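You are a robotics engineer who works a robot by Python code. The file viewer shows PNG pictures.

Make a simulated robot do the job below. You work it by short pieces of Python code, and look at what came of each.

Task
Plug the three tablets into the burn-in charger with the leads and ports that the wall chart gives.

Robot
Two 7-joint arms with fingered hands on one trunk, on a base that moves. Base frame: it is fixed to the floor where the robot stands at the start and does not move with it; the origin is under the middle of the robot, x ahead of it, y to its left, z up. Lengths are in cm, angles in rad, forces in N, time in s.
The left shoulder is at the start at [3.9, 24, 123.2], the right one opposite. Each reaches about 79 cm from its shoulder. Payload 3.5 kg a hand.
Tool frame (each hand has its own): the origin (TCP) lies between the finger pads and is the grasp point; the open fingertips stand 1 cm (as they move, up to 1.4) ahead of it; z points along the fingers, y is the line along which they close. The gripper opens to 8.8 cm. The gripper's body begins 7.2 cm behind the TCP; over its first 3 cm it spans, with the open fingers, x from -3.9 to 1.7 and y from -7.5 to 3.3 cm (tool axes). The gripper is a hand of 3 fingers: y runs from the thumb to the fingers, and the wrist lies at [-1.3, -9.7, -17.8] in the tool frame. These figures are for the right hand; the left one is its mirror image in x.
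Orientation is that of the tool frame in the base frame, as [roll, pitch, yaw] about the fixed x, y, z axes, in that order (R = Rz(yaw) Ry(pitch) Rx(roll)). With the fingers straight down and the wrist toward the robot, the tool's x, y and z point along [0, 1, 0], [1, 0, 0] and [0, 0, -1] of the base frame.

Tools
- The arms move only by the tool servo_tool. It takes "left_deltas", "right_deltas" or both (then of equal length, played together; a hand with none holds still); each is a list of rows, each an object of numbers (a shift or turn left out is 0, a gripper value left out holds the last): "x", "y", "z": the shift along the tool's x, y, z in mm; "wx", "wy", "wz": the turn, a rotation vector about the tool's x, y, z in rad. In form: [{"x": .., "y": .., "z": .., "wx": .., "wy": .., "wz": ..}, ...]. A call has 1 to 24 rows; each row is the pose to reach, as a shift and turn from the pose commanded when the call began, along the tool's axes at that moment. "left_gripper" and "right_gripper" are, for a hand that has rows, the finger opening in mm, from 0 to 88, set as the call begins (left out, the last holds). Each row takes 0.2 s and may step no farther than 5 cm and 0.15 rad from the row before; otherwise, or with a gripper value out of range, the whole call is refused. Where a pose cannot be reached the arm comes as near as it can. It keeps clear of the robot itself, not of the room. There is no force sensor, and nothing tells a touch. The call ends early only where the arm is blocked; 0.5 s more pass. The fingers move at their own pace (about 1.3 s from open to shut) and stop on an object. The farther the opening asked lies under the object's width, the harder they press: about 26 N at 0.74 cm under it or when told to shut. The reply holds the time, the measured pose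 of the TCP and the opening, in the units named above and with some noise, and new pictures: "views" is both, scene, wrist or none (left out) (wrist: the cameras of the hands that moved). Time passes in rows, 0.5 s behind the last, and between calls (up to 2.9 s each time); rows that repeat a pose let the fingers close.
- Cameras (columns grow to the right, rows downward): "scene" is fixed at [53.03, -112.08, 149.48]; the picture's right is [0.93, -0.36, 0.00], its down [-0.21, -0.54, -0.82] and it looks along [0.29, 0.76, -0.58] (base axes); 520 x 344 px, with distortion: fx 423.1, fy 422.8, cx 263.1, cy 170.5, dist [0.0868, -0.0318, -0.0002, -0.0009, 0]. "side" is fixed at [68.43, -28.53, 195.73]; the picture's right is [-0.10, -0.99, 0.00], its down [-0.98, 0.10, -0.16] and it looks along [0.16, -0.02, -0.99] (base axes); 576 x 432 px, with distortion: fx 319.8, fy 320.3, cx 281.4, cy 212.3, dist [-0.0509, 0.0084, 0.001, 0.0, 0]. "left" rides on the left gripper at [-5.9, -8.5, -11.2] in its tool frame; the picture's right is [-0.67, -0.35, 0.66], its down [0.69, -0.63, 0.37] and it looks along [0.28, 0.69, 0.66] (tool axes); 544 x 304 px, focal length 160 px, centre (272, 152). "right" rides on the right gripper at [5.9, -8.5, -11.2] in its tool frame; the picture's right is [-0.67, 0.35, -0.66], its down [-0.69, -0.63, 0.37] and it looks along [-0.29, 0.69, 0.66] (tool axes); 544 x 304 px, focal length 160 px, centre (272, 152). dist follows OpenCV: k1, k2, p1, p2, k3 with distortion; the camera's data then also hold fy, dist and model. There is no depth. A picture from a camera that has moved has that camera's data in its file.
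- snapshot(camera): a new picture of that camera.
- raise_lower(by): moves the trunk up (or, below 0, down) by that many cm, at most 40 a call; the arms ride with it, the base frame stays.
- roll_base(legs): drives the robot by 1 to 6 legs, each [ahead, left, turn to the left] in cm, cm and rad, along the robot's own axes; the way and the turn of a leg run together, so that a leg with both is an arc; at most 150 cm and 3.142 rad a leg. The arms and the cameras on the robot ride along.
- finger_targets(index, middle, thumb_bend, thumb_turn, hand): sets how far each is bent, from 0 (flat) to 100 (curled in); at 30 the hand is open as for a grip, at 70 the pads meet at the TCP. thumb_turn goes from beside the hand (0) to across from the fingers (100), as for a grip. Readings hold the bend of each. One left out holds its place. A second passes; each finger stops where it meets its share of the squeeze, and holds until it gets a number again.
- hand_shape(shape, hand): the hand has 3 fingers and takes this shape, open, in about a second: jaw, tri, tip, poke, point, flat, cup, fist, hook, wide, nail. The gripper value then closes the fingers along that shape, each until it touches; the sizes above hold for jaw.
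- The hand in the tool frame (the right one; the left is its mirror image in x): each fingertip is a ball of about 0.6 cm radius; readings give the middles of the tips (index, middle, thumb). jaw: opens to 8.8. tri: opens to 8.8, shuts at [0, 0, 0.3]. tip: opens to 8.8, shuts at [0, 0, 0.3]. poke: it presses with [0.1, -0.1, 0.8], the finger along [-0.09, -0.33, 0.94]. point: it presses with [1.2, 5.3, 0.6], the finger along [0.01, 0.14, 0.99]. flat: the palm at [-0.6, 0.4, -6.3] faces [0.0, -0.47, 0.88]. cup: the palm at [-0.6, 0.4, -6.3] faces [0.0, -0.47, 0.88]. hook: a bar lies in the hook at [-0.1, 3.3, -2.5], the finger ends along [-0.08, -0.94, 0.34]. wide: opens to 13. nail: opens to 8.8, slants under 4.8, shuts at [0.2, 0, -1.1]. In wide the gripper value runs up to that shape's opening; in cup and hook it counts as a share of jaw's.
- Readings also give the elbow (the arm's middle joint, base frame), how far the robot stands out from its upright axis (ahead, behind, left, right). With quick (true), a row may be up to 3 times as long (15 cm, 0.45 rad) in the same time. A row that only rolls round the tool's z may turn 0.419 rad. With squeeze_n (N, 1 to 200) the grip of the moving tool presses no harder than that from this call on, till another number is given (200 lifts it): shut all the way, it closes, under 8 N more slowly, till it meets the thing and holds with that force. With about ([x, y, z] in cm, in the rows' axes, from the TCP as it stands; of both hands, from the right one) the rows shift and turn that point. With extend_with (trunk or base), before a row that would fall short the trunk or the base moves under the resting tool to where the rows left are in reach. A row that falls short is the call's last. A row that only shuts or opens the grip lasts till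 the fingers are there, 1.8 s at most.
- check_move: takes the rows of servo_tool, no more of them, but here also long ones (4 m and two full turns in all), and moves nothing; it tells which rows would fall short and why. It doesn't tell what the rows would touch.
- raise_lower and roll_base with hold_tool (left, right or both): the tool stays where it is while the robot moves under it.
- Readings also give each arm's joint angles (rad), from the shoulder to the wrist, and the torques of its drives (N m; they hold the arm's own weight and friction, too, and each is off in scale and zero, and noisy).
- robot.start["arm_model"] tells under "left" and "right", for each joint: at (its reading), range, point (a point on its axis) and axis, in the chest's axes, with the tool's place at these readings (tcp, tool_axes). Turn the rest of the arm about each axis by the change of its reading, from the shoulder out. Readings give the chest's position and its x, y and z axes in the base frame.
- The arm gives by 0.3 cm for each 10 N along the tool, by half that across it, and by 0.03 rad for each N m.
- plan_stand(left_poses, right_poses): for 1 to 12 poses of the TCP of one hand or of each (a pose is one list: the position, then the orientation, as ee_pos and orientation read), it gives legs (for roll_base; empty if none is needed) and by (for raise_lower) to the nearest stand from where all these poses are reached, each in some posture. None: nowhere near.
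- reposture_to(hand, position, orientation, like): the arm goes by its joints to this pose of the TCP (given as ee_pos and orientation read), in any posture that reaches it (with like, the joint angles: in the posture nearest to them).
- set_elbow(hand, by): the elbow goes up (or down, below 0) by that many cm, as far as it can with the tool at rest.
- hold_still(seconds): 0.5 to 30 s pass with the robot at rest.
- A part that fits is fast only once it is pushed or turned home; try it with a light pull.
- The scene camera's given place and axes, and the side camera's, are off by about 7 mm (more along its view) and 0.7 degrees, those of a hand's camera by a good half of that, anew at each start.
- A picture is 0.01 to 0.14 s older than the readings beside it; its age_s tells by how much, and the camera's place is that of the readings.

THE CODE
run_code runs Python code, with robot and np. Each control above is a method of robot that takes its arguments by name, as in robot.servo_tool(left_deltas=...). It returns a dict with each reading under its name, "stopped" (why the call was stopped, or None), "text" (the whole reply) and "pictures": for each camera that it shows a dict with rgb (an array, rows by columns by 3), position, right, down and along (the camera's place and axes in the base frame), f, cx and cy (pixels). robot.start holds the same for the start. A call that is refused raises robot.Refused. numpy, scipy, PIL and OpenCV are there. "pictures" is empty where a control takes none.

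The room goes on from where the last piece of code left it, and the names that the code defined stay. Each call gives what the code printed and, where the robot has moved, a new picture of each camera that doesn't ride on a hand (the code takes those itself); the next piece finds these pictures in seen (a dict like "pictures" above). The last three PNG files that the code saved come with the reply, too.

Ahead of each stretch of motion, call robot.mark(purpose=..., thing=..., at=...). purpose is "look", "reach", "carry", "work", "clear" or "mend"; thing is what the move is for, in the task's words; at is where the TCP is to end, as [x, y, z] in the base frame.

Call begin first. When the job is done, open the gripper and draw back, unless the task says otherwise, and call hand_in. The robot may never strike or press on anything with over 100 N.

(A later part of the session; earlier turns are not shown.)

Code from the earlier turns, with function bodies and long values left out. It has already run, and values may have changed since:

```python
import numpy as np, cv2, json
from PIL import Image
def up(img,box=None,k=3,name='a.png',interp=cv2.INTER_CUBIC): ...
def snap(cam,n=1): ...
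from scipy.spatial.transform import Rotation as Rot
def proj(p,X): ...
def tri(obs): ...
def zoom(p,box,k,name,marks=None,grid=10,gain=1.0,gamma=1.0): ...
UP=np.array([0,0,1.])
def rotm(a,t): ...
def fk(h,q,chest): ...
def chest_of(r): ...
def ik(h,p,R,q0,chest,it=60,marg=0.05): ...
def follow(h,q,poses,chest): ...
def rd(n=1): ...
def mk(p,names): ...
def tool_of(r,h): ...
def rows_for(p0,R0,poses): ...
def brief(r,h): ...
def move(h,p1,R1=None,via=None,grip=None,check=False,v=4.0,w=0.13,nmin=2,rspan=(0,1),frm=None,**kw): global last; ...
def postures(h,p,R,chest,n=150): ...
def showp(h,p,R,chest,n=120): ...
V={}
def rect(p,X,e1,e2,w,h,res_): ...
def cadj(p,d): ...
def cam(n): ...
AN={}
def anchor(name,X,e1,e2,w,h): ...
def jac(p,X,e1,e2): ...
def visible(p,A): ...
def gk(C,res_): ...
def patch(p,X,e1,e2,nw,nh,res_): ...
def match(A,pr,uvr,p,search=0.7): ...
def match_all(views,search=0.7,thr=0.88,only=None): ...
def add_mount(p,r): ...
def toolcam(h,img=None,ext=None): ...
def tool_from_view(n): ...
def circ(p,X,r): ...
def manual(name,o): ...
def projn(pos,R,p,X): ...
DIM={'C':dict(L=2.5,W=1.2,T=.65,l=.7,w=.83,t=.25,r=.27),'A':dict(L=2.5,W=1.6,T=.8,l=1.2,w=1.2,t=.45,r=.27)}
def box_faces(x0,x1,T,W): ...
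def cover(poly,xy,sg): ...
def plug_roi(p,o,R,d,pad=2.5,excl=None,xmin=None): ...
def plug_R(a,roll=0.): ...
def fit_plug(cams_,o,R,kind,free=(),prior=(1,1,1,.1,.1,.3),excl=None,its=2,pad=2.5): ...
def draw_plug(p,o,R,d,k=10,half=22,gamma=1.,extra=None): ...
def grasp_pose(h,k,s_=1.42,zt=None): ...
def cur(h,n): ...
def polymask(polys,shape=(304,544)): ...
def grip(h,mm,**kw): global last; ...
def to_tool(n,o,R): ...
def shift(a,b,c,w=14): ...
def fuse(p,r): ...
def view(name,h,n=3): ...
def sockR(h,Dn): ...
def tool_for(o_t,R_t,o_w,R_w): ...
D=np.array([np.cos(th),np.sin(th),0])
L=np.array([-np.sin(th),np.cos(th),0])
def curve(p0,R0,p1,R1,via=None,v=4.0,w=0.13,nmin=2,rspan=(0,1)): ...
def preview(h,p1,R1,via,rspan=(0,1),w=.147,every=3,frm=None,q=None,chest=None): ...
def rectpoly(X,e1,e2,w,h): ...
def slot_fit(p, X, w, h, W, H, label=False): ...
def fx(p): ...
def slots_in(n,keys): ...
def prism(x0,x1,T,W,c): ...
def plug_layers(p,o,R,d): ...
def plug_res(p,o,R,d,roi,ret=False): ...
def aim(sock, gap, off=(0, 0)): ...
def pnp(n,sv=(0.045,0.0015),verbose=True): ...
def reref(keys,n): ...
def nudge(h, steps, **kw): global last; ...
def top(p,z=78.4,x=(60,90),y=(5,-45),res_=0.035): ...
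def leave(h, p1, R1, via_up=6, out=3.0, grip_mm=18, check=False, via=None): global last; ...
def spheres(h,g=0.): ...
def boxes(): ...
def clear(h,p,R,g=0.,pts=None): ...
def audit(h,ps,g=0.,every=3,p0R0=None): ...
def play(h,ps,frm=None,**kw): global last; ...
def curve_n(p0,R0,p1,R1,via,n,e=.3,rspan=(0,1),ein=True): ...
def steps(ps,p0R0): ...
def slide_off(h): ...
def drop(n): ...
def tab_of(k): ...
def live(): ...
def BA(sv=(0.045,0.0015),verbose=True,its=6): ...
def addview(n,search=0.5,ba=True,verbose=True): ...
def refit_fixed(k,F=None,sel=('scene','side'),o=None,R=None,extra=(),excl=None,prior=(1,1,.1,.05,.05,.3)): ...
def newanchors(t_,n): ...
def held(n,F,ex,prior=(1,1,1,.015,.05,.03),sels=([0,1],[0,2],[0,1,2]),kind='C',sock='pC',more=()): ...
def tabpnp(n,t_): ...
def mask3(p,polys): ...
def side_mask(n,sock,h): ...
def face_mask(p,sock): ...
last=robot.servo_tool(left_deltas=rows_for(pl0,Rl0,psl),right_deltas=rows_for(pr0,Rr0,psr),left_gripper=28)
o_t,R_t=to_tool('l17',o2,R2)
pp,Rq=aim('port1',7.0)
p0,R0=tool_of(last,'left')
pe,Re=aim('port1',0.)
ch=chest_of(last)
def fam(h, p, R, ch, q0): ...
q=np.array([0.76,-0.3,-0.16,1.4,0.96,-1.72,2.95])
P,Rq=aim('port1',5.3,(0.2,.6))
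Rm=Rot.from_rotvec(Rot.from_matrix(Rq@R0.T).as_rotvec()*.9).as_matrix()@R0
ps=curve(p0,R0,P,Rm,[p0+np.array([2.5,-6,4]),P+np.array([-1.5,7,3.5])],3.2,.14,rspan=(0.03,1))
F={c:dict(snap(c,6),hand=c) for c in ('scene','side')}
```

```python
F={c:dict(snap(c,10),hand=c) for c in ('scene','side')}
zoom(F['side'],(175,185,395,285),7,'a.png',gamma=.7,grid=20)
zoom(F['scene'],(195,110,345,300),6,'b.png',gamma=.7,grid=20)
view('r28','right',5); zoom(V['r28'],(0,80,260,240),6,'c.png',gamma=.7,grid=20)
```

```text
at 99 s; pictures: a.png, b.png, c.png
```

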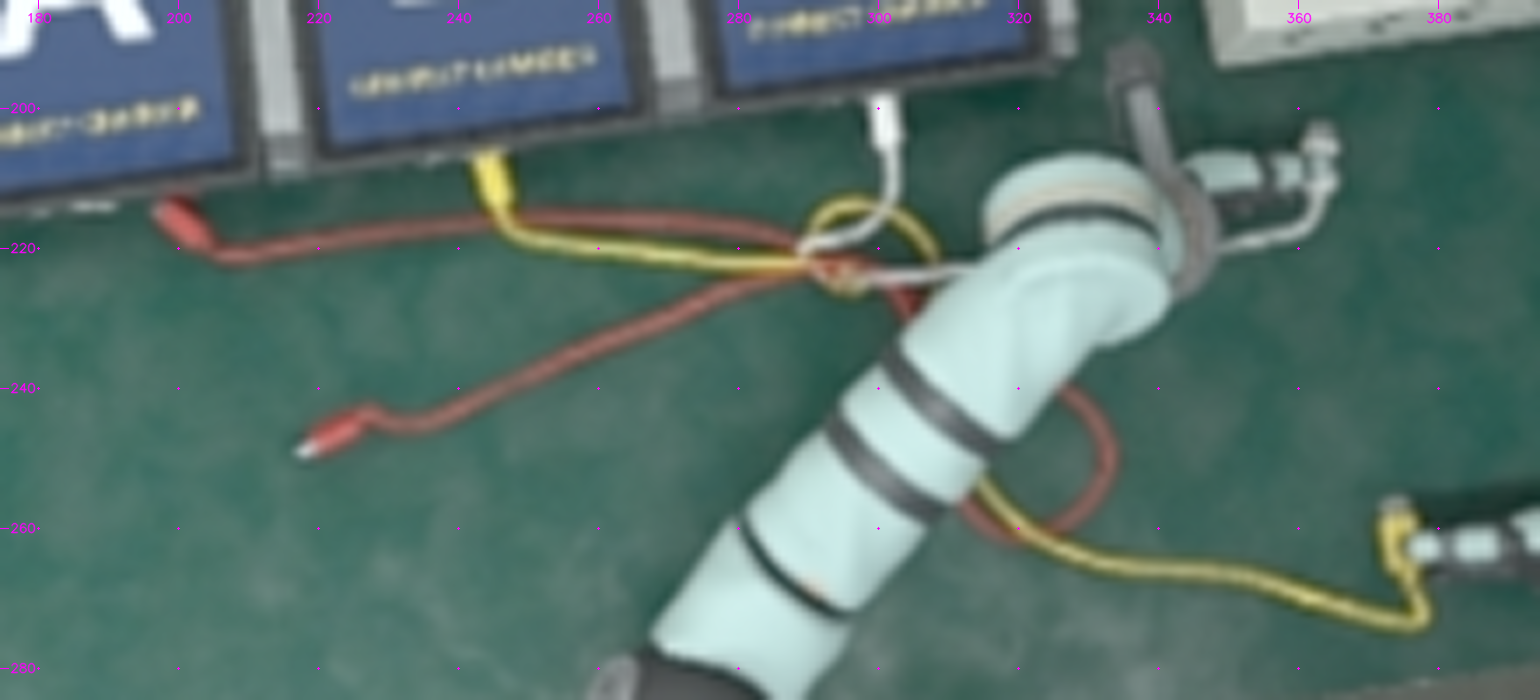

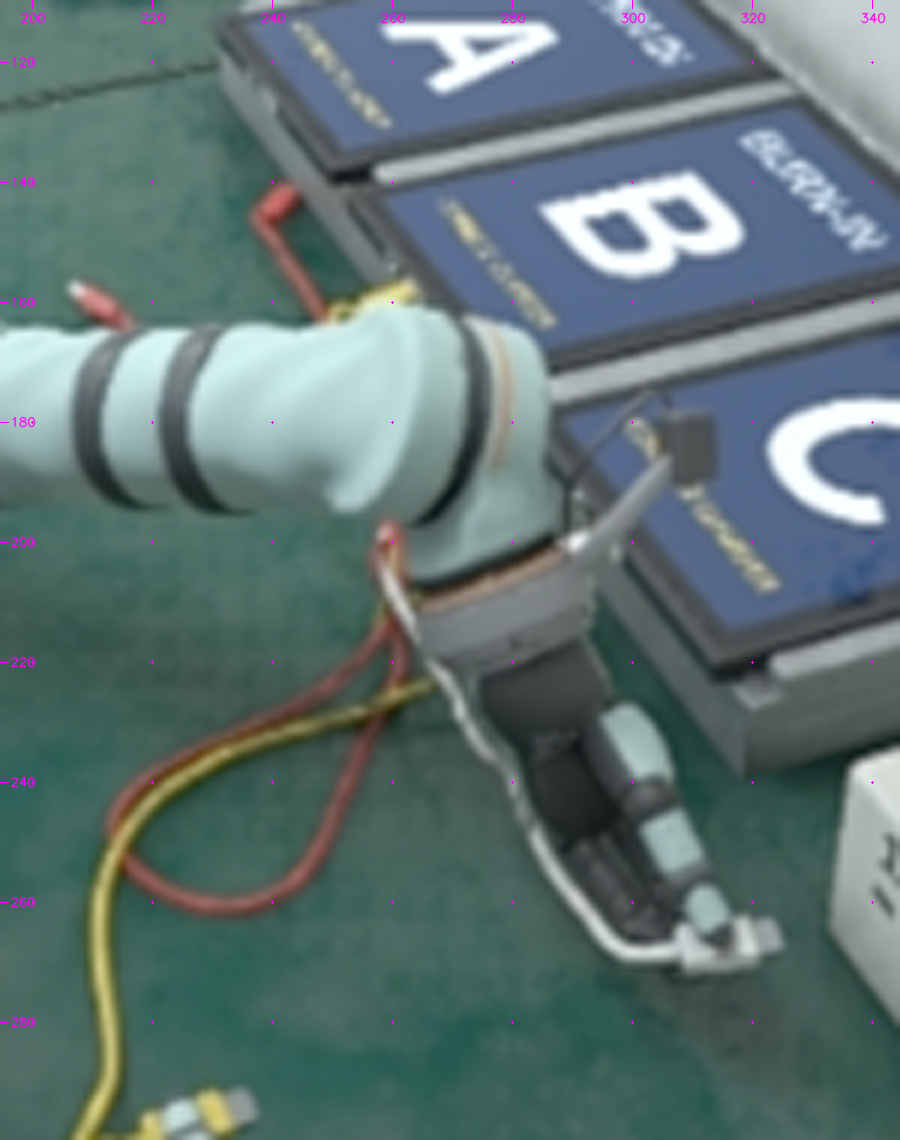

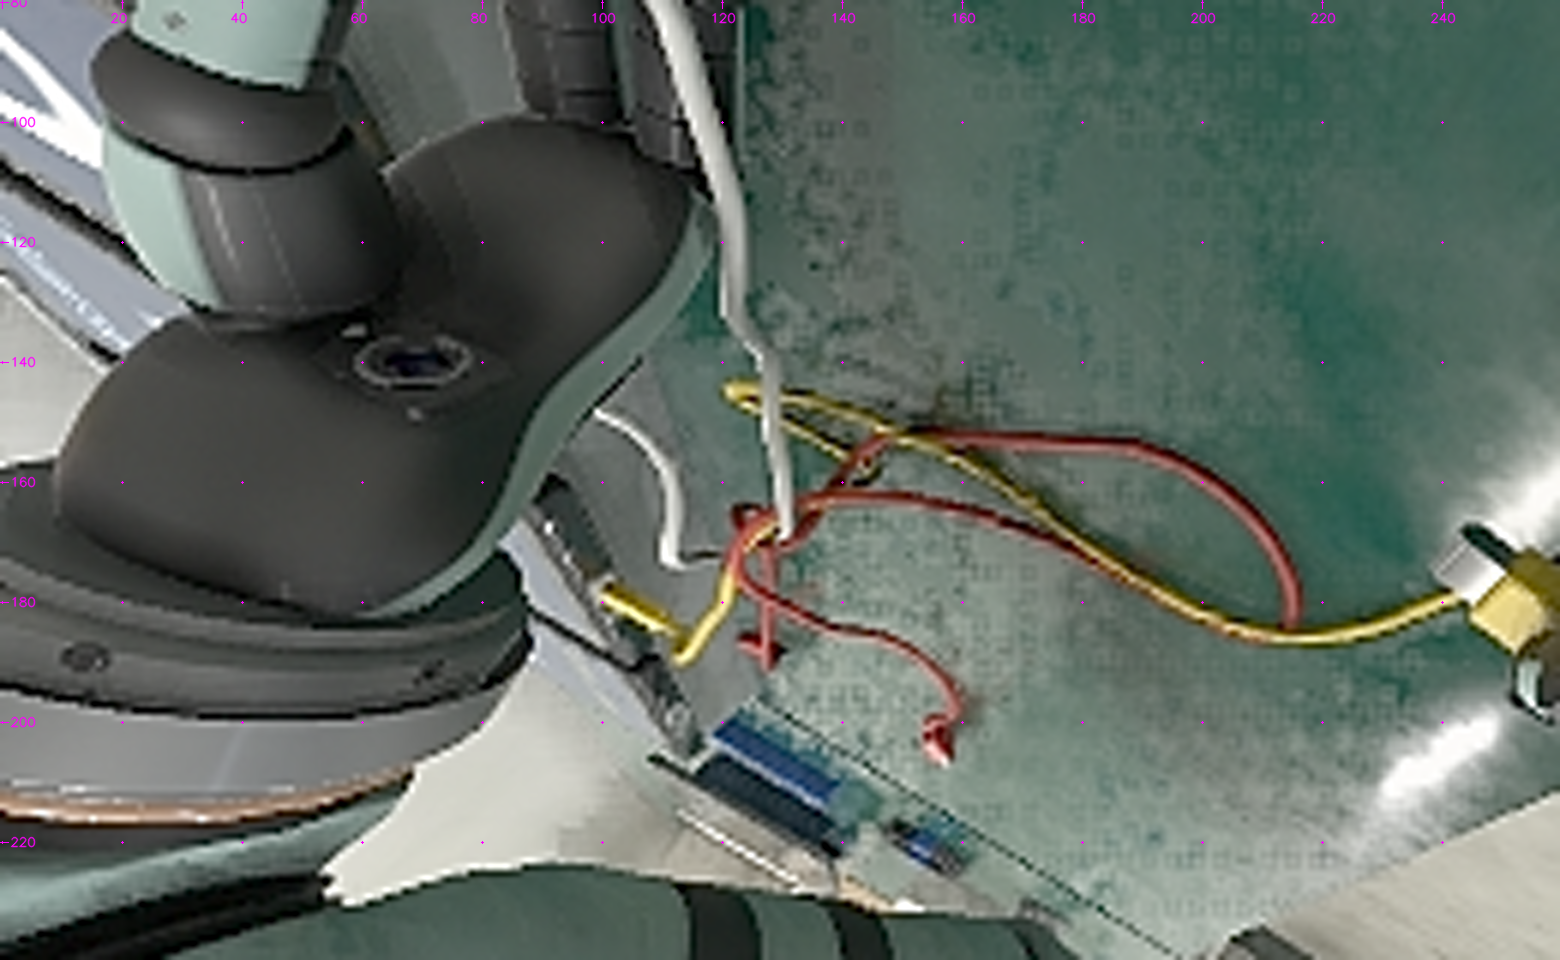

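```python
print([(n,np.round(V[n]['position'],0).tolist()) for n in V])
ims=[]
for n in ('l12','l13','l14','l15','l16','l17'):
    p=cam(n); c=proj(p,np.array([78,-23,78.6]))[0].astype(int); print(n,c)
    x0=int(np.clip(c[0]-35,0,544-70)); y0=int(np.clip(c[1]-30,0,304-60))
    ims.append(zoom(p,(x0,y0,x0+70,y0+60),8,None,gamma=.7,grid=0))
Image.fromarray(np.vstack([np.hstack(ims[:3]),np.hstack(ims[3:])])).save('a.png')
```

```text
[('l0', [35.0, 2.0, 114.0]), ('r0', [38.0, -24.0, 112.0]), ('l1', [67.0, -44.0, 101.0]), ('r1', [69.0, -71.0, 99.0]), ('l2', [58.0, -11.0, 98.0]), ('scene', [53.0, -112.0, 149.0]), ('side', [68.0, -29.0, 196.0]), ('l3', [57.0, -12.0, 93.0]), ('l4', [57.0, -12.0, 91.0]), ('l5', [57.0, -12.0, 91.0]), ('l6', [85.0, -25.0, 92.0]), ('l7', [92.0, -26.0, 92.0]), ('l12', [65.0, -23.0, 102.0]), ('r2', [67.0, -18.0, 99.0]), ('r3', [58.0, -13.0, 93.0]), ('r4', [58.0, -12.0, 91.0]), ('r5', [58.0, -12.0, 91.0]), ('r6', [86.0, -30.0, 94.0]), ('r7', [94.0, -29.0, 92.0]), ('r8', [92.0, -29.0, 92.0]), ('r13', [72.0, 1.0, 93.0]), ('r14', [72.0, 0.0, 91.0]), ('r15', [72.0, 0.0, 91.0]), ('r16', [87.0, -9.0, 93.0]), ('r17', [92.0, -9.0, 92.0]), ('r22', [55.0, -15.0, 94.0]), ('r23', [55.0, -15.0, 91.0]), ('r24', [55.0, -15.0, 91.0]), ('r25', [69.0, -50.0, 99.0]), ('r26', [71.0, -74.0, 99.0]), ('l13', [65.0, -20.0, 102.0]), ('l14', [66.0, -36.0, 98.0]), ('l15', [65.0, -37.0, 91.0]), ('l16', [65.0, -37.0, 91.0]), ('l17', [66.0, -39.0, 95.0]), ('r27', [70.0, -73.0, 92.0]), ('l18', [89.0, -49.0, 94.0]), ('r28', [70.0, -73.0, 92.0])]
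l12 [334 169]
l13 [346 154]
l14 [245 220]
l15 [206 221]
l16 [206 221]
l17 [221 237]
at 99 s; pictures: a.png
```

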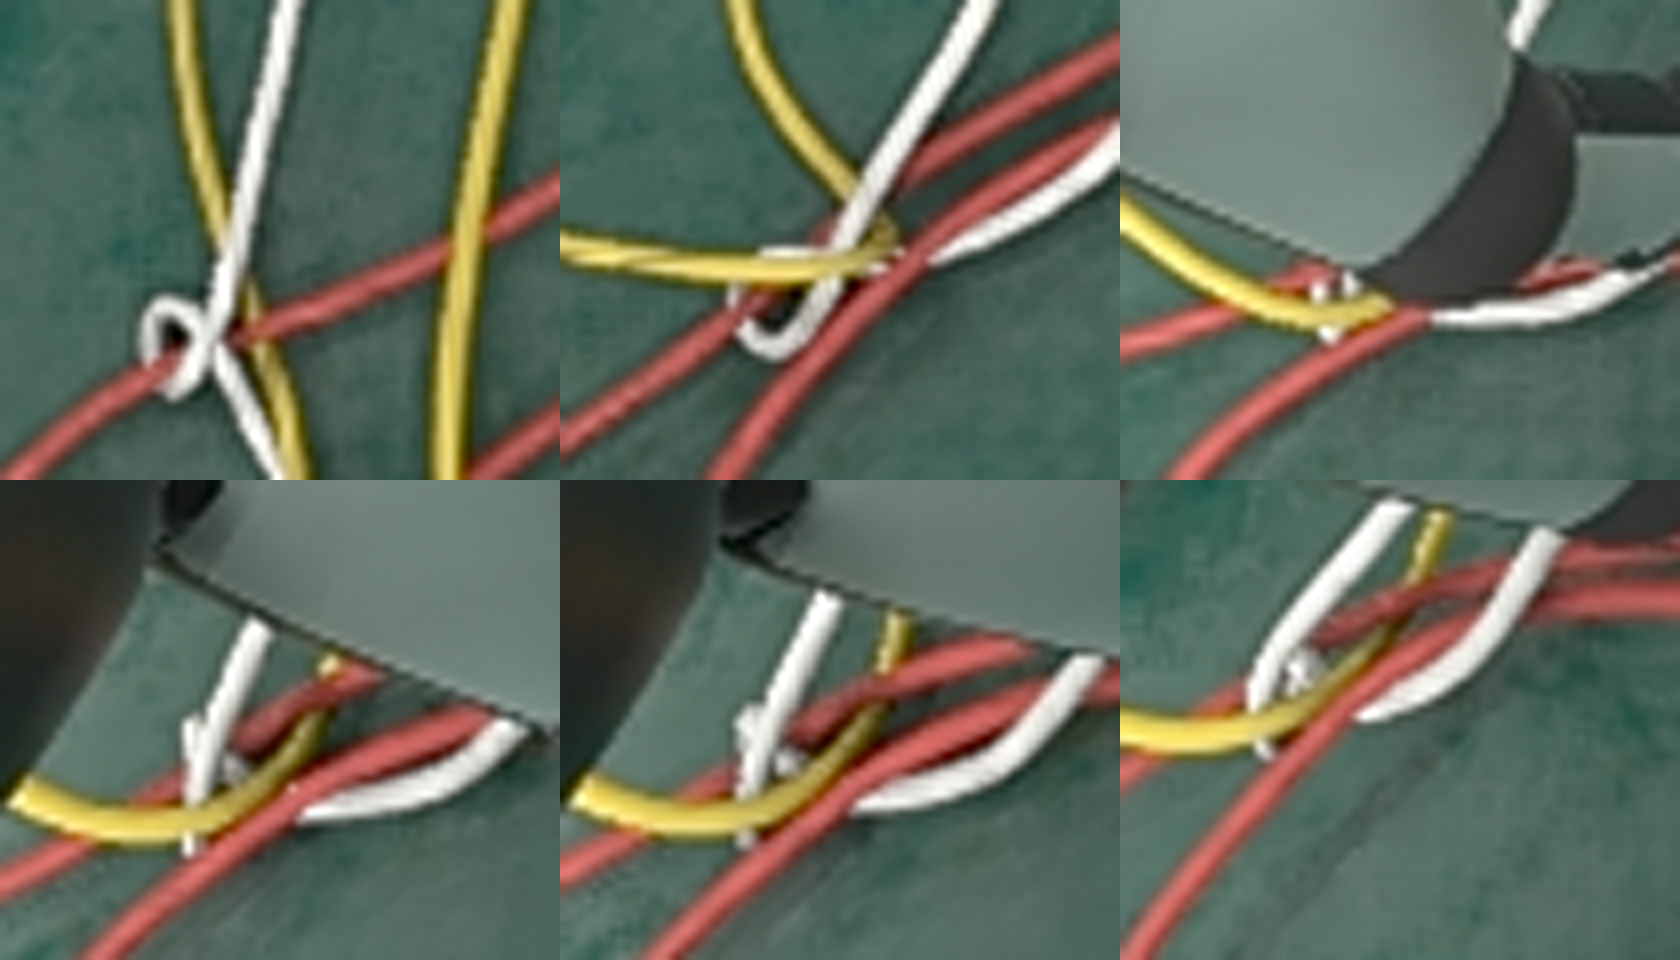

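```python
print(tri([(fx(F['side']),(293.5,223)),(fx(F['scene']),(259,199)),(cam('r28'),(129,167))]))
for k in ('port1','port2','port3'):
    if k in AN: print(k,AN[k]['X'].round(2),list(AN[k]['obs']),proj(cam('l18'),AN[k]['X']).round(1))
print([k for k in AN], live() if 'live' in globals() else None)
addview('l18',ba=False)
t,Rt=tool_from_view('l18'); sc=fx(F['scene']); sdv=fx(F['side'])
o0=t+Rt@o_t; R0_=Rt@R_t
Image.fromarray(np.hstack([draw_plug(p,o0,R0_,DIM['A'],14,18,gamma=.7) for p in (cam('l18'),sc,sdv)])).save('a.png')
zoom(cam('l18'),(290,85,430,250),6,'b.png',marks=[tuple(proj(cam('l18'),AN[k]['X'])[0]) for k in AN if k.startswith('port')],gamma=.8,grid=20)
```

```text
(array([ 83.01, -33.82,  81.64]), array([-1.4, -0.5,  0.5,  2.3, -0.5,  1.3]))
port1 [ 91.99 -59.42  82.76] ['l1', 'l2', 'scene', 'r1', 'l3', 'l4', 'l5'] [[336.2 135.1]]
port2 [ 92.16 -63.81  82.76] ['l2', 'scene', 'r1', 'l3', 'l4', 'l5'] [[355.3 162.2]]
port3 [ 92.32 -68.2   82.76] ['scene', 'r1', 'l2', 'l3', 'l4', 'l5'] [[369.8 182.7]]
['port1', 'dig1', 'port2', 'dig2', 'port3', 'dig3', 'port4', 'dig4', 'port5', 'dig5', 'txt0', 'txt1', 'txt2', 'txt3', 'letA', 'sA0', 'sA1', 'sA2', 'sA3', 'cAFL', 'cAFR', 'cABL', 'cABR', 'pA', 'letB', 'sB0', 'sB1', 'sB2', 'sB3', 'cBFL', 'cBFR', 'cBBL', 'cBBR', 'pB', 'letC', 'sC0', 'sC1', 'sC2', 'sC3', 'cCFL', 'cCFR', 'cCBL', 'cCBR', 'pC', 'w00', 'w01', 'w02', 'w03', 'w10', 'w11', 'w12', 'w13', 'w20', 'w21', 'w22', 'w23', 'w30', 'w31', 'w32', 'w33', 'w40', 'w41', 'w42', 'w43', 'tab_gap', 'tab_FR', 'tiprC', 'tiprA', 'tipyC', 'tipyA', 'tipwC', 'tipwA', 'nA', 'sAt0', 'sAt1', 'sAt2', 'sAt3', 'sAt4', 'sAl0', 'sAl1', 'sAl2', 'sAl3', 'nB', 'sBt0', 'sBt1', 'sBt2', 'sBt3', 'sBt4', 'sBl0', 'sBl1', 'sBl2', 'sBl3', 'nC', 'sCt0', 'sCt1', 'sCt2', 'sCt3', 'sCt4', 'sCl0', 'sCl1',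 'sCl2', 'sCl3', 'sBu0', 'sBu1', 'sBu2', 'sBu3', 'sBu4', 'sAu0', 'sAu1', 'sAu2', 'sAu3', 'sAu4'] ['port1', 'dig1', 'port2', 'dig2', 'port3', 'dig3', 'port4', 'dig4', 'port5', 'dig5', 'txt0', 'txt1', 'txt2', 'txt3', 'w00', 'w01', 'w02', 'w03', 'w10', 'w11', 'w12', 'w13', 'w20', 'w21', 'w22', 'w23', 'w30', 'w31', 'w32', 'w33', 'w40', 'w41', 'w42', 'w43', 'tab_gap', 'tab_FR', 'tiprC', 'tiprA', 'tipyC', 'tipyA', 'tipwC', 'tipwA']
l18 ['port1', 'dig1'] [ 0.015  0.038 -0.001  0.    -0.    -0.   ]
at 99 s; pictures: a.png, b.png
```

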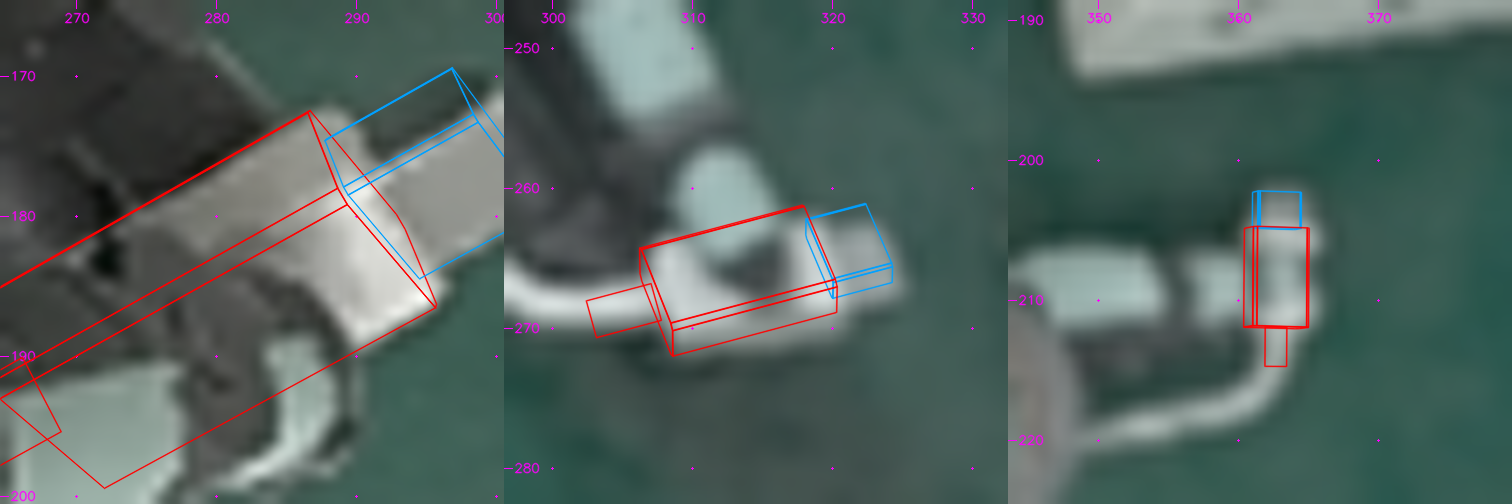

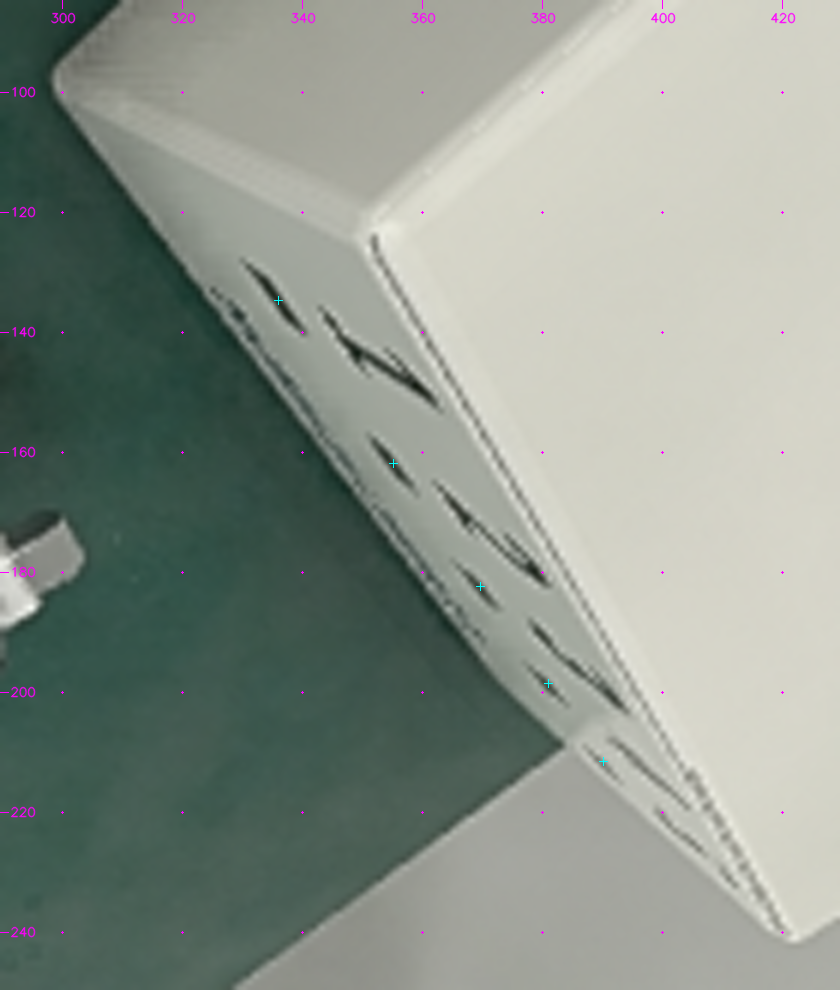

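```python
slots_in('l18',['port1','port2','port3']); pnp('l18',verbose=True); BA(verbose=False)
for k in ('port1','port2','port3','port4'): print(k,AN[k]['X'].round(2))
exL2=polymask([[(250,160),(277,165),(286,172),(282,175),(275,180),(278,183),(285,185),(290,189),(291,215),(250,215)]])
exSc=polymask([[(303,245),(313,245),(316,262),(317,266),(315,268),(311,267.5),(309,263)]],(344,520))
exSd=polymask([[(345,203),(361.5,203.5),(364,205.5),(364,208),(361.5,210),(360,215),(345,215)]],(432,576))
t,Rt=tool_from_view('l18'); o0=t+Rt@(o_t+[-.1,0,.15]); R0_=Rt@R_t
cs=[cam('l18'),fx(F['scene']),fx(F['side'])]; ex=[exL2,exSc,exSd]
for sel in ([0,1],[0,2],[0,1,2]):
    o2,R2,d,sd,c=fit_plug([cs[i] for i in sel],o0,R0_,'A',prior=(1,1,1,.1,.15,.1),excl=[ex[i] for i in sel],its=3)
    a,b=to_tool('l18',o2,R2); print(o2.round(2),np.degrees(Rot.from_matrix(R2@sockR(None,D).T).as_rotvec()).round(1),sd.round(3),round(c),a.round(2),np.degrees(Rot.from_matrix(b@R_t.T).as_rotvec()).round(1))
Image.fromarray(np.hstack([draw_plug(p,o2,R2,d,13,20,gamma=.7) for p in cs])).save('a.png')
zoom(cs[0],(265,160,310,200),22,'b.png',gamma=.6,grid=5)
zoom(cs[1],(298,252,330,278),30,'c.png',gamma=.8,grid=5)
```

```text
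l18 ['port1', 'dig1', 'port2', 'port3'] [ 0.0197  0.0378 -0.0007  0.0003 -0.0008  0.0001] [0.12 0.32 0.16 0.19]
port1 [ 91.99 -59.41  82.74]
port2 [ 92.15 -63.79  82.75]
port3 [ 92.31 -68.19  82.75]
port4 [ 92.47 -72.58  82.75]
[ 86.58 -59.79  83.22] [  8.3  -0.4 -13.7] [0.01  0.016 0.02  0.015 0.009 0.012] 583 [-1.4  -0.11  0.93] [-3.4  5.8 -4.8]
[ 86.57 -59.83  83.19] [  8.    0.1 -14.1] [0.    0.037 0.046 0.017 0.014 0.017] 501 [-1.37 -0.08  0.97] [-3.2  6.2 -5.3]
[ 86.58 -59.79  83.22] [  8.5  -0.2 -13.6] [0.01  0.016 0.02  0.015 0.009 0.011] 611 [-1.39 -0.11  0.93] [-3.6  5.7 -4.9]
at 99 s; pictures: a.png, b.png, c.png
```

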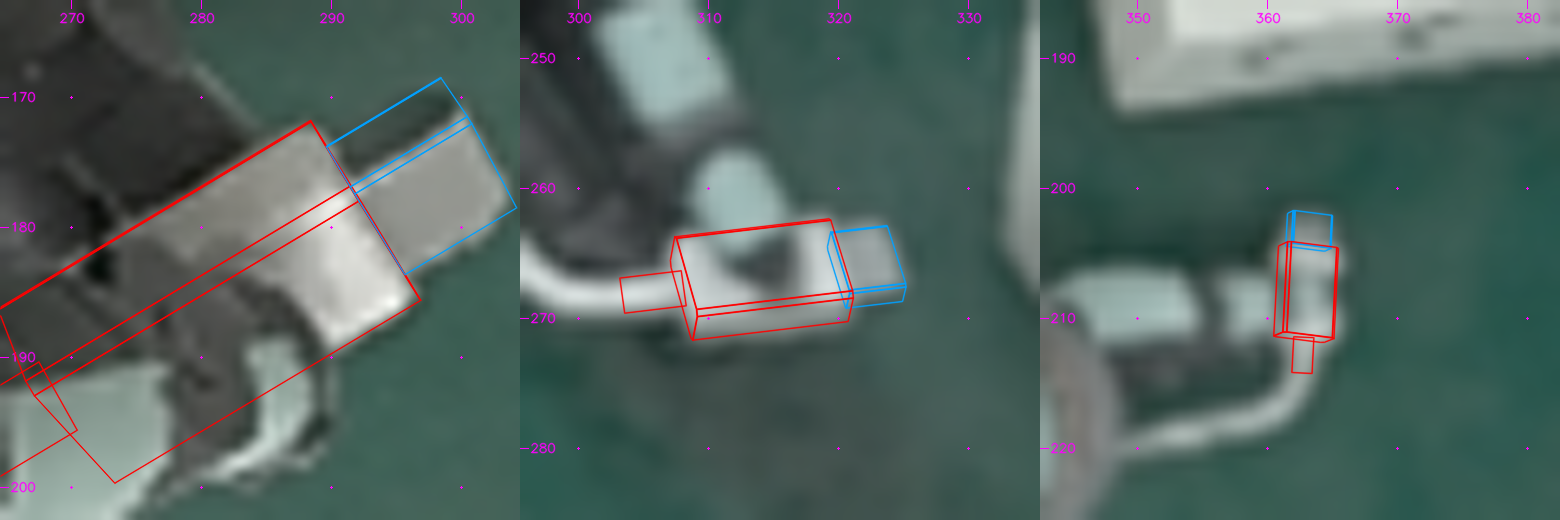

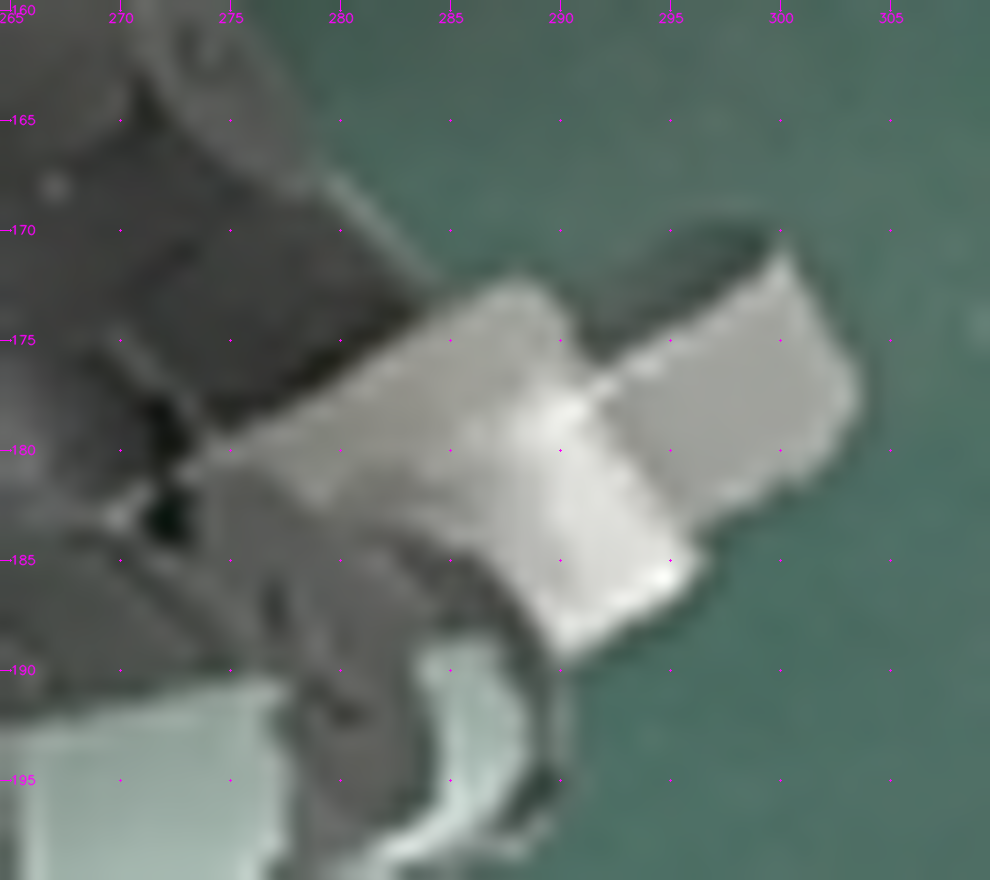

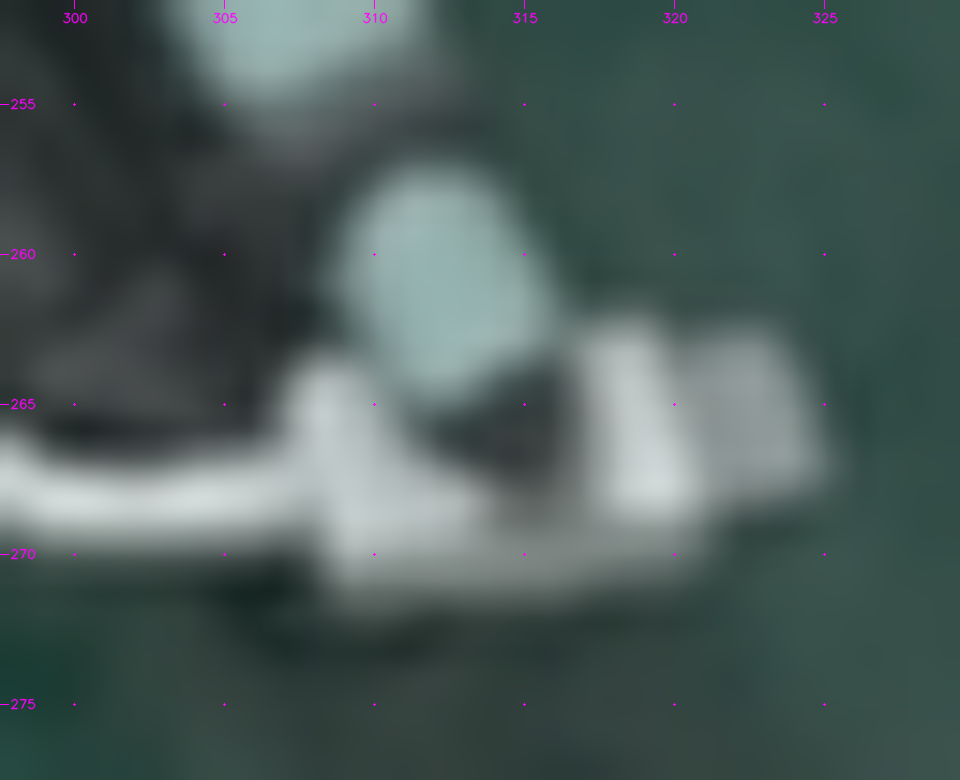

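```python
o_t,R_t=to_tool('l18',o2,R2); print(o_t.round(2),R_t.round(2))
p0,R0=tool_from_view('l18')
P,Rq=aim('port1',1.4); print(P.round(2),np.degrees(Rot.from_matrix(Rq@R0.T).as_rotvec()).round(1))
ps=curve(p0,R0,P,Rq,None,1.2,.08,nmin=4,rspan=(0,.85)); audit('left',ps,every=1,p0R0=(p0,R0))
pe,Re=aim('port1',-.5); audit('left',ps+[(pe,Re)],every=100)
```

```text
[-1.39 -0.11  0.93] [[-0.94  0.04 -0.35]
 [ 0.01  1.    0.09]
 [ 0.35  0.08 -0.93]]
[ 88.95 -59.13  82.66] [-8.5  0.2 13.6]
0 [ 85.5 -59.1  83.1] {'tray': (6.1, 11), 'charger': (5.1, 5), 'table': (2.2, 6)} elb [ 60. -25.  90.] [ 0.95  0.01 -0.51  1.31  1.19 -1.48  2.95] 0.0
1 [ 86.2 -59.1  83. ] {'tray': (5.8, 11), 'charger': (4.5, 3), 'table': (2.0, 6)} elb [ 60. -25.  89.] [ 0.92 -0.01 -0.48  1.3   1.14 -1.45  2.95] 0.0
2 [ 87.  -59.1  82.9] {'tray': (5.5, 11), 'charger': (3.8, 3), 'table': (1.8, 6)} elb [ 59. -26.  89.] [ 0.9  -0.04 -0.44  1.29  1.08 -1.4   2.95] 0.0
3 [ 87.8 -59.1  82.8] {'tray': (5.3, 11), 'charger': (3.0, 0), 'table': (1.6, 6)} elb [ 58. -27.  88.] [ 0.88 -0.07 -0.41  1.28  1.02 -1.35  2.95] 0.0
4 [ 88.5 -59.1  82.7] {'tray': (5.0, 11), 'charger': (2.3, 0), 'table': (1.5, 6)} elb [ 58. -27.  88.] [ 0.88 -0.08 -0.39  1.26  0.98 -1.3   2.95] 0.0
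5 [ 88.9 -59.1  82.7] {'tray': (4.6, 11), 'charger': (1.8, 0), 'table': (1.4, 6)} elb [ 58. -27.  88.] [ 0.89 -0.08 -0.38  1.24  0.99 -1.29  2.94] 0.01
6 every row is in reach
6 [ 90.8 -59.1  82.7] {'tray': (2.8, 11), 'charger': (-0.1, 0), 'table': (1.4, 6)} elb [ 60. -27.  90.] [ 0.95 -0.08 -0.36  1.13  1.01 -1.25  2.88] 0.0
7 every row is in reach
at 99 s; pictures: scene, side
```

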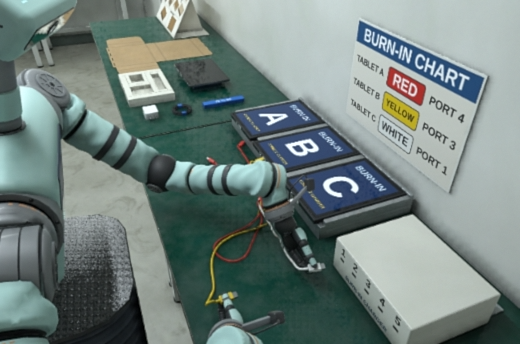

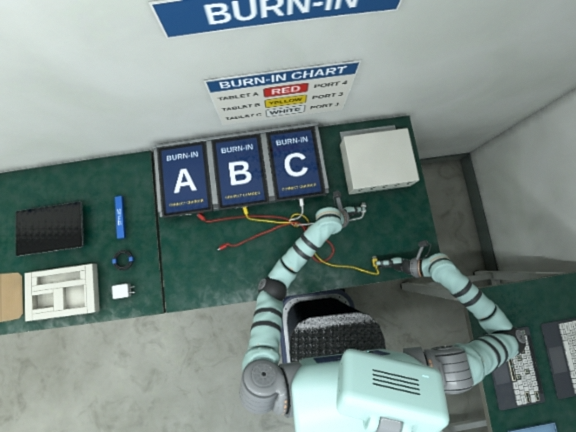

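```python
robot.mark(purpose='carry',thing='white lead to port 1',at=P.tolist())
play('left',ps,frm=(p0,R0))
F={c:dict(snap(c,8),hand=c) for c in ('scene','side')}
view('l19','left',5); addview('l19',ba=False)
t,Rt=tool_from_view('l19'); o0=t+Rt@o_t; R0_=Rt@R_t
cs=[cam('l19'),fx(F['scene']),fx(F['side'])]
Image.fromarray(np.hstack([draw_plug(p,o0,R0_,DIM['A'],13,20,gamma=.8,extra=[tuple(proj(p,AN['port1']['X'])[0])]) for p in cs])).save('a.png')
zoom(F['side'],(175,185,395,285),7,'b.png',gamma=.7,grid=20)
up(V['l19']['rgb'],None,2,'c.png')
```

```text
t 101.0 stopped None left [89.05, -59.31, 82.59] [-1.663, 0.04, -2.747] gap 0.11 tips [[-0.56, 0.65, 0.27], [0.75, 0.76, 0.4], [-0.24, -0.72, 0.27]] 
  q [0.929, -0.007, -0.492, 1.251, 1.04, -1.25, 3.016] tau [11.62, -2.3, 1.73, 5.04, 0.1, 0.44, 0.04] elbow [59.36, -25.47, 88.89] chest [33.85, -43.87, 110.86]
  err [ 0.1  -0.18 -0.07] [0.011 0.004 0.003]
l19 [] [0. 0. 0. 0. 0. 0.]
at 101 s; pictures: scene, side, a.png, b.png, c.png
```

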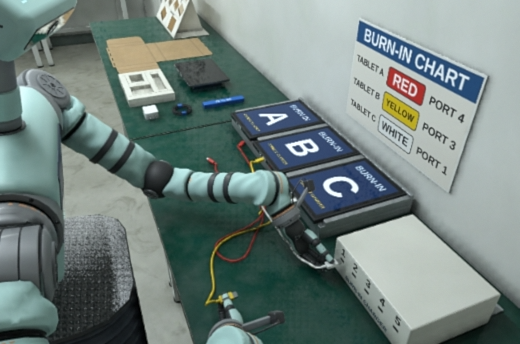

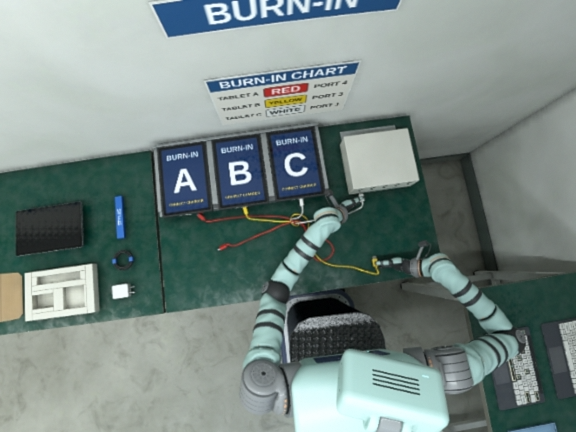

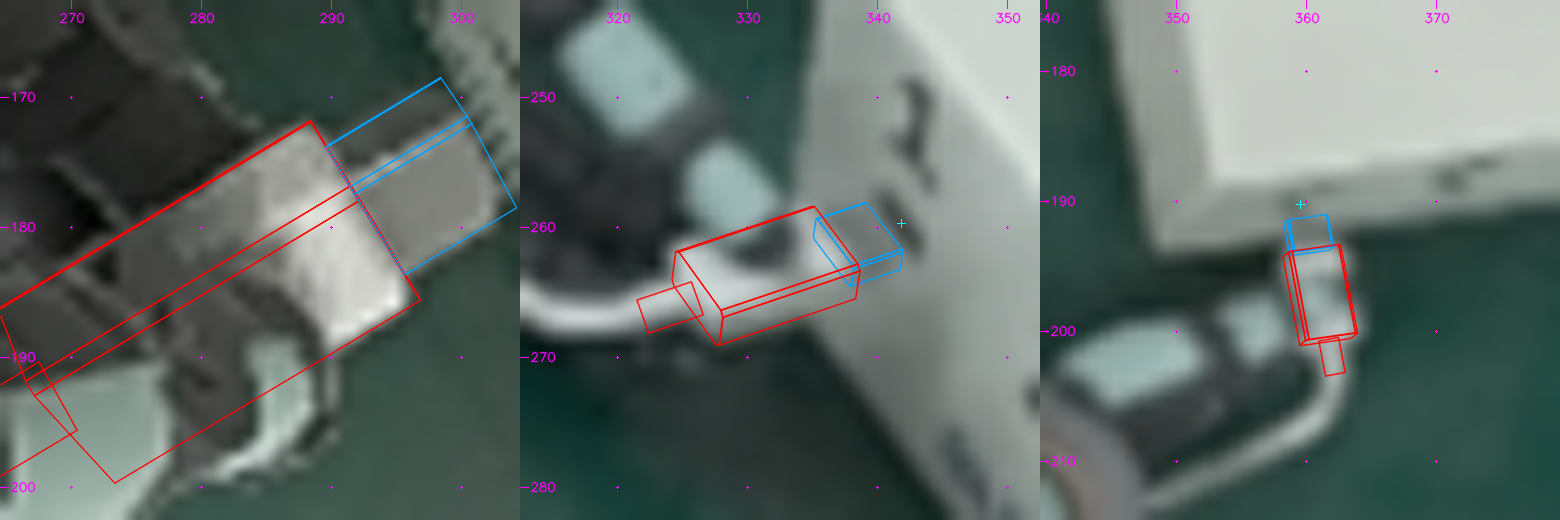

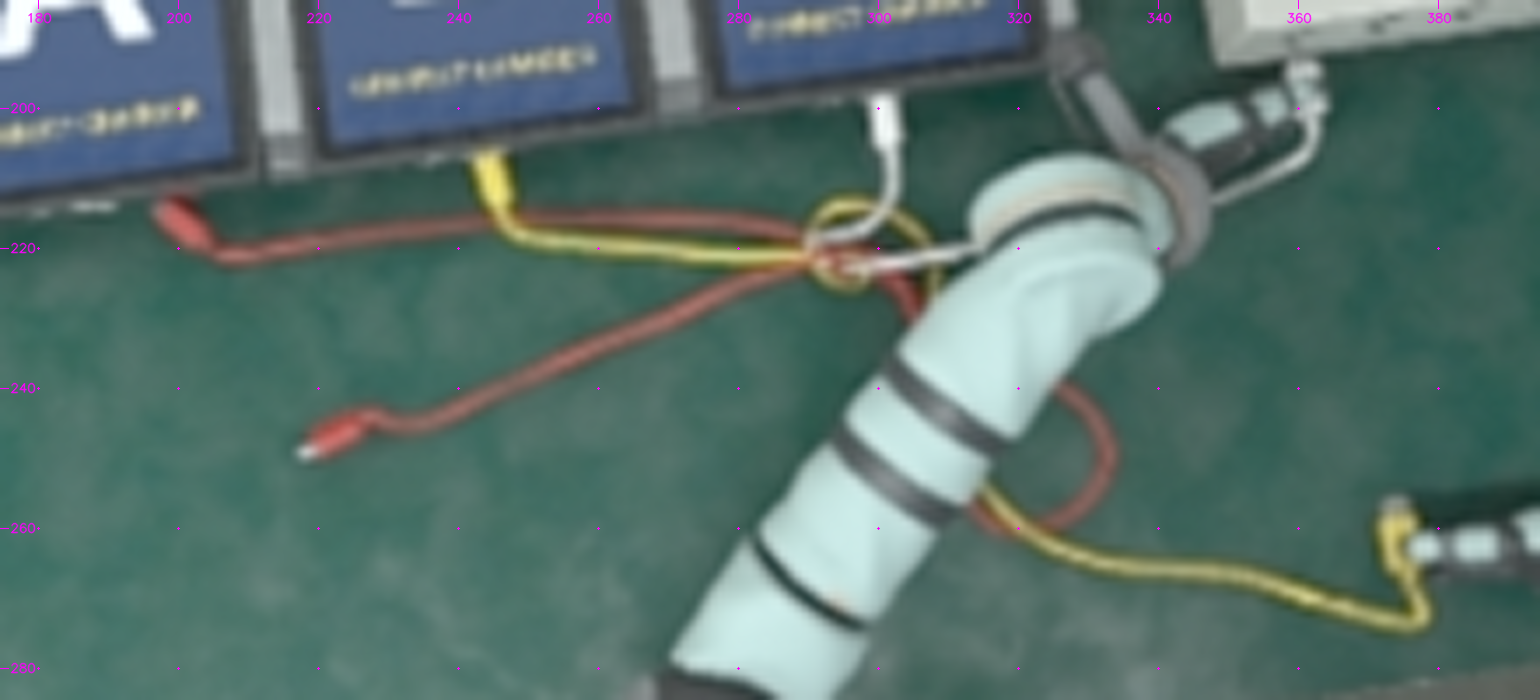

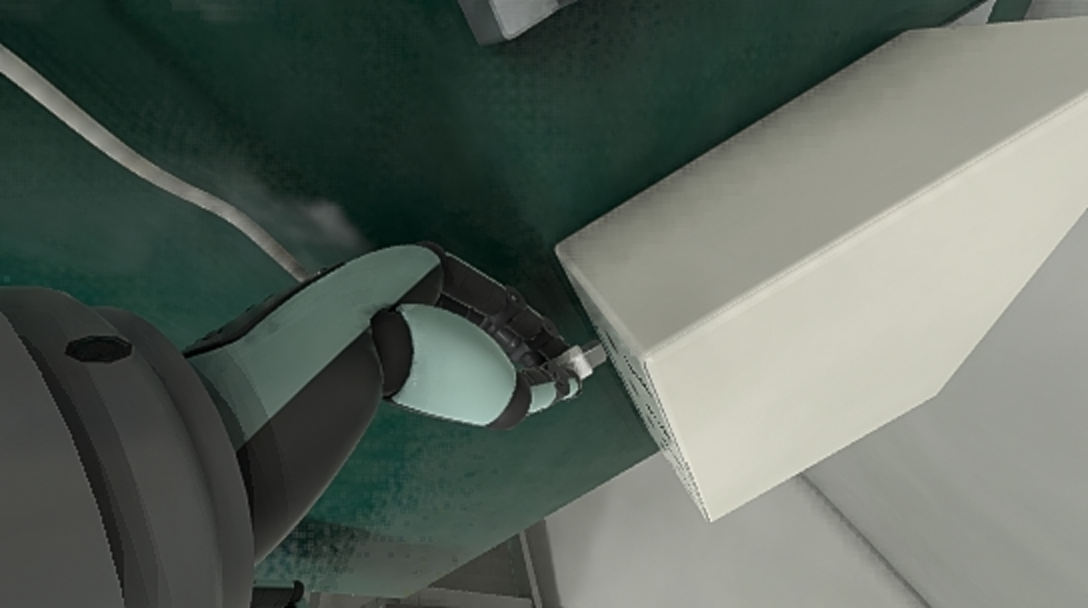

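```python
zoom(cam('l19'),(275,150,335,210),16,'a.png',marks=[tuple(proj(cam('l19'),AN[k]['X'])[0]) for k in ('port1','port2','dig1')]+[tuple(proj(cam('l19'),AN['port1']['X']+L*a_+UP*b_)[0]) for a_ in (-.68,.68) for b_ in (-.28,.28)],gamma=.9,grid=10)
zoom(fx(F['scene']),(320,243,352,273),30,'c.png',gamma=1,grid=5)
exSc=polymask([[(318,243),(327,243),(334,258),(335,262),(332,264),(328,263),(323,258)],[(333.5,240),(360,240),(360,290),(341,280),(333,267.5),(339,266),(338,262),(335,257.5)]],(344,520))
exSd=polymask([[(345,197),(359,196),(361.5,196.5),(361.5,199),(359,201.5),(358,208),(345,210)],[(345,180),(380,180),(380,191),(345,195.3)]],(432,576))
exL3=exL2|polymask([[(297,160),(315,160),(315,190),(305,183),(301,172)]])
ex=[exL3,exSc,exSd]
o3,R3=held('l19',F,ex,prior=(.2,.1,.2,.05,.06,.05),kind='A',sock='port1')
```

```text
[0, 1] nose from socket: ahead -0.43 left -0.11 up -0.08 tool [-1.37 -0.1   0.92] rot [-1.3  1.5 -2.1] [0.015 0.028 0.038] 697
[0, 2] nose from socket: ahead -0.46 left -0.17 up -0.14 tool [-1.32 -0.05  0.97] rot [-1.6  1.6 -2. ] [0.011 0.039 0.051] 662
[0, 1, 2] nose from socket: ahead -0.44 left -0.12 up -0.11 tool [-1.36 -0.09  0.93] rot [-0.8  2.3 -1.9] [0.014 0.025 0.033] 739
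at 101 s; pictures: a.png, c.png, b.png
```

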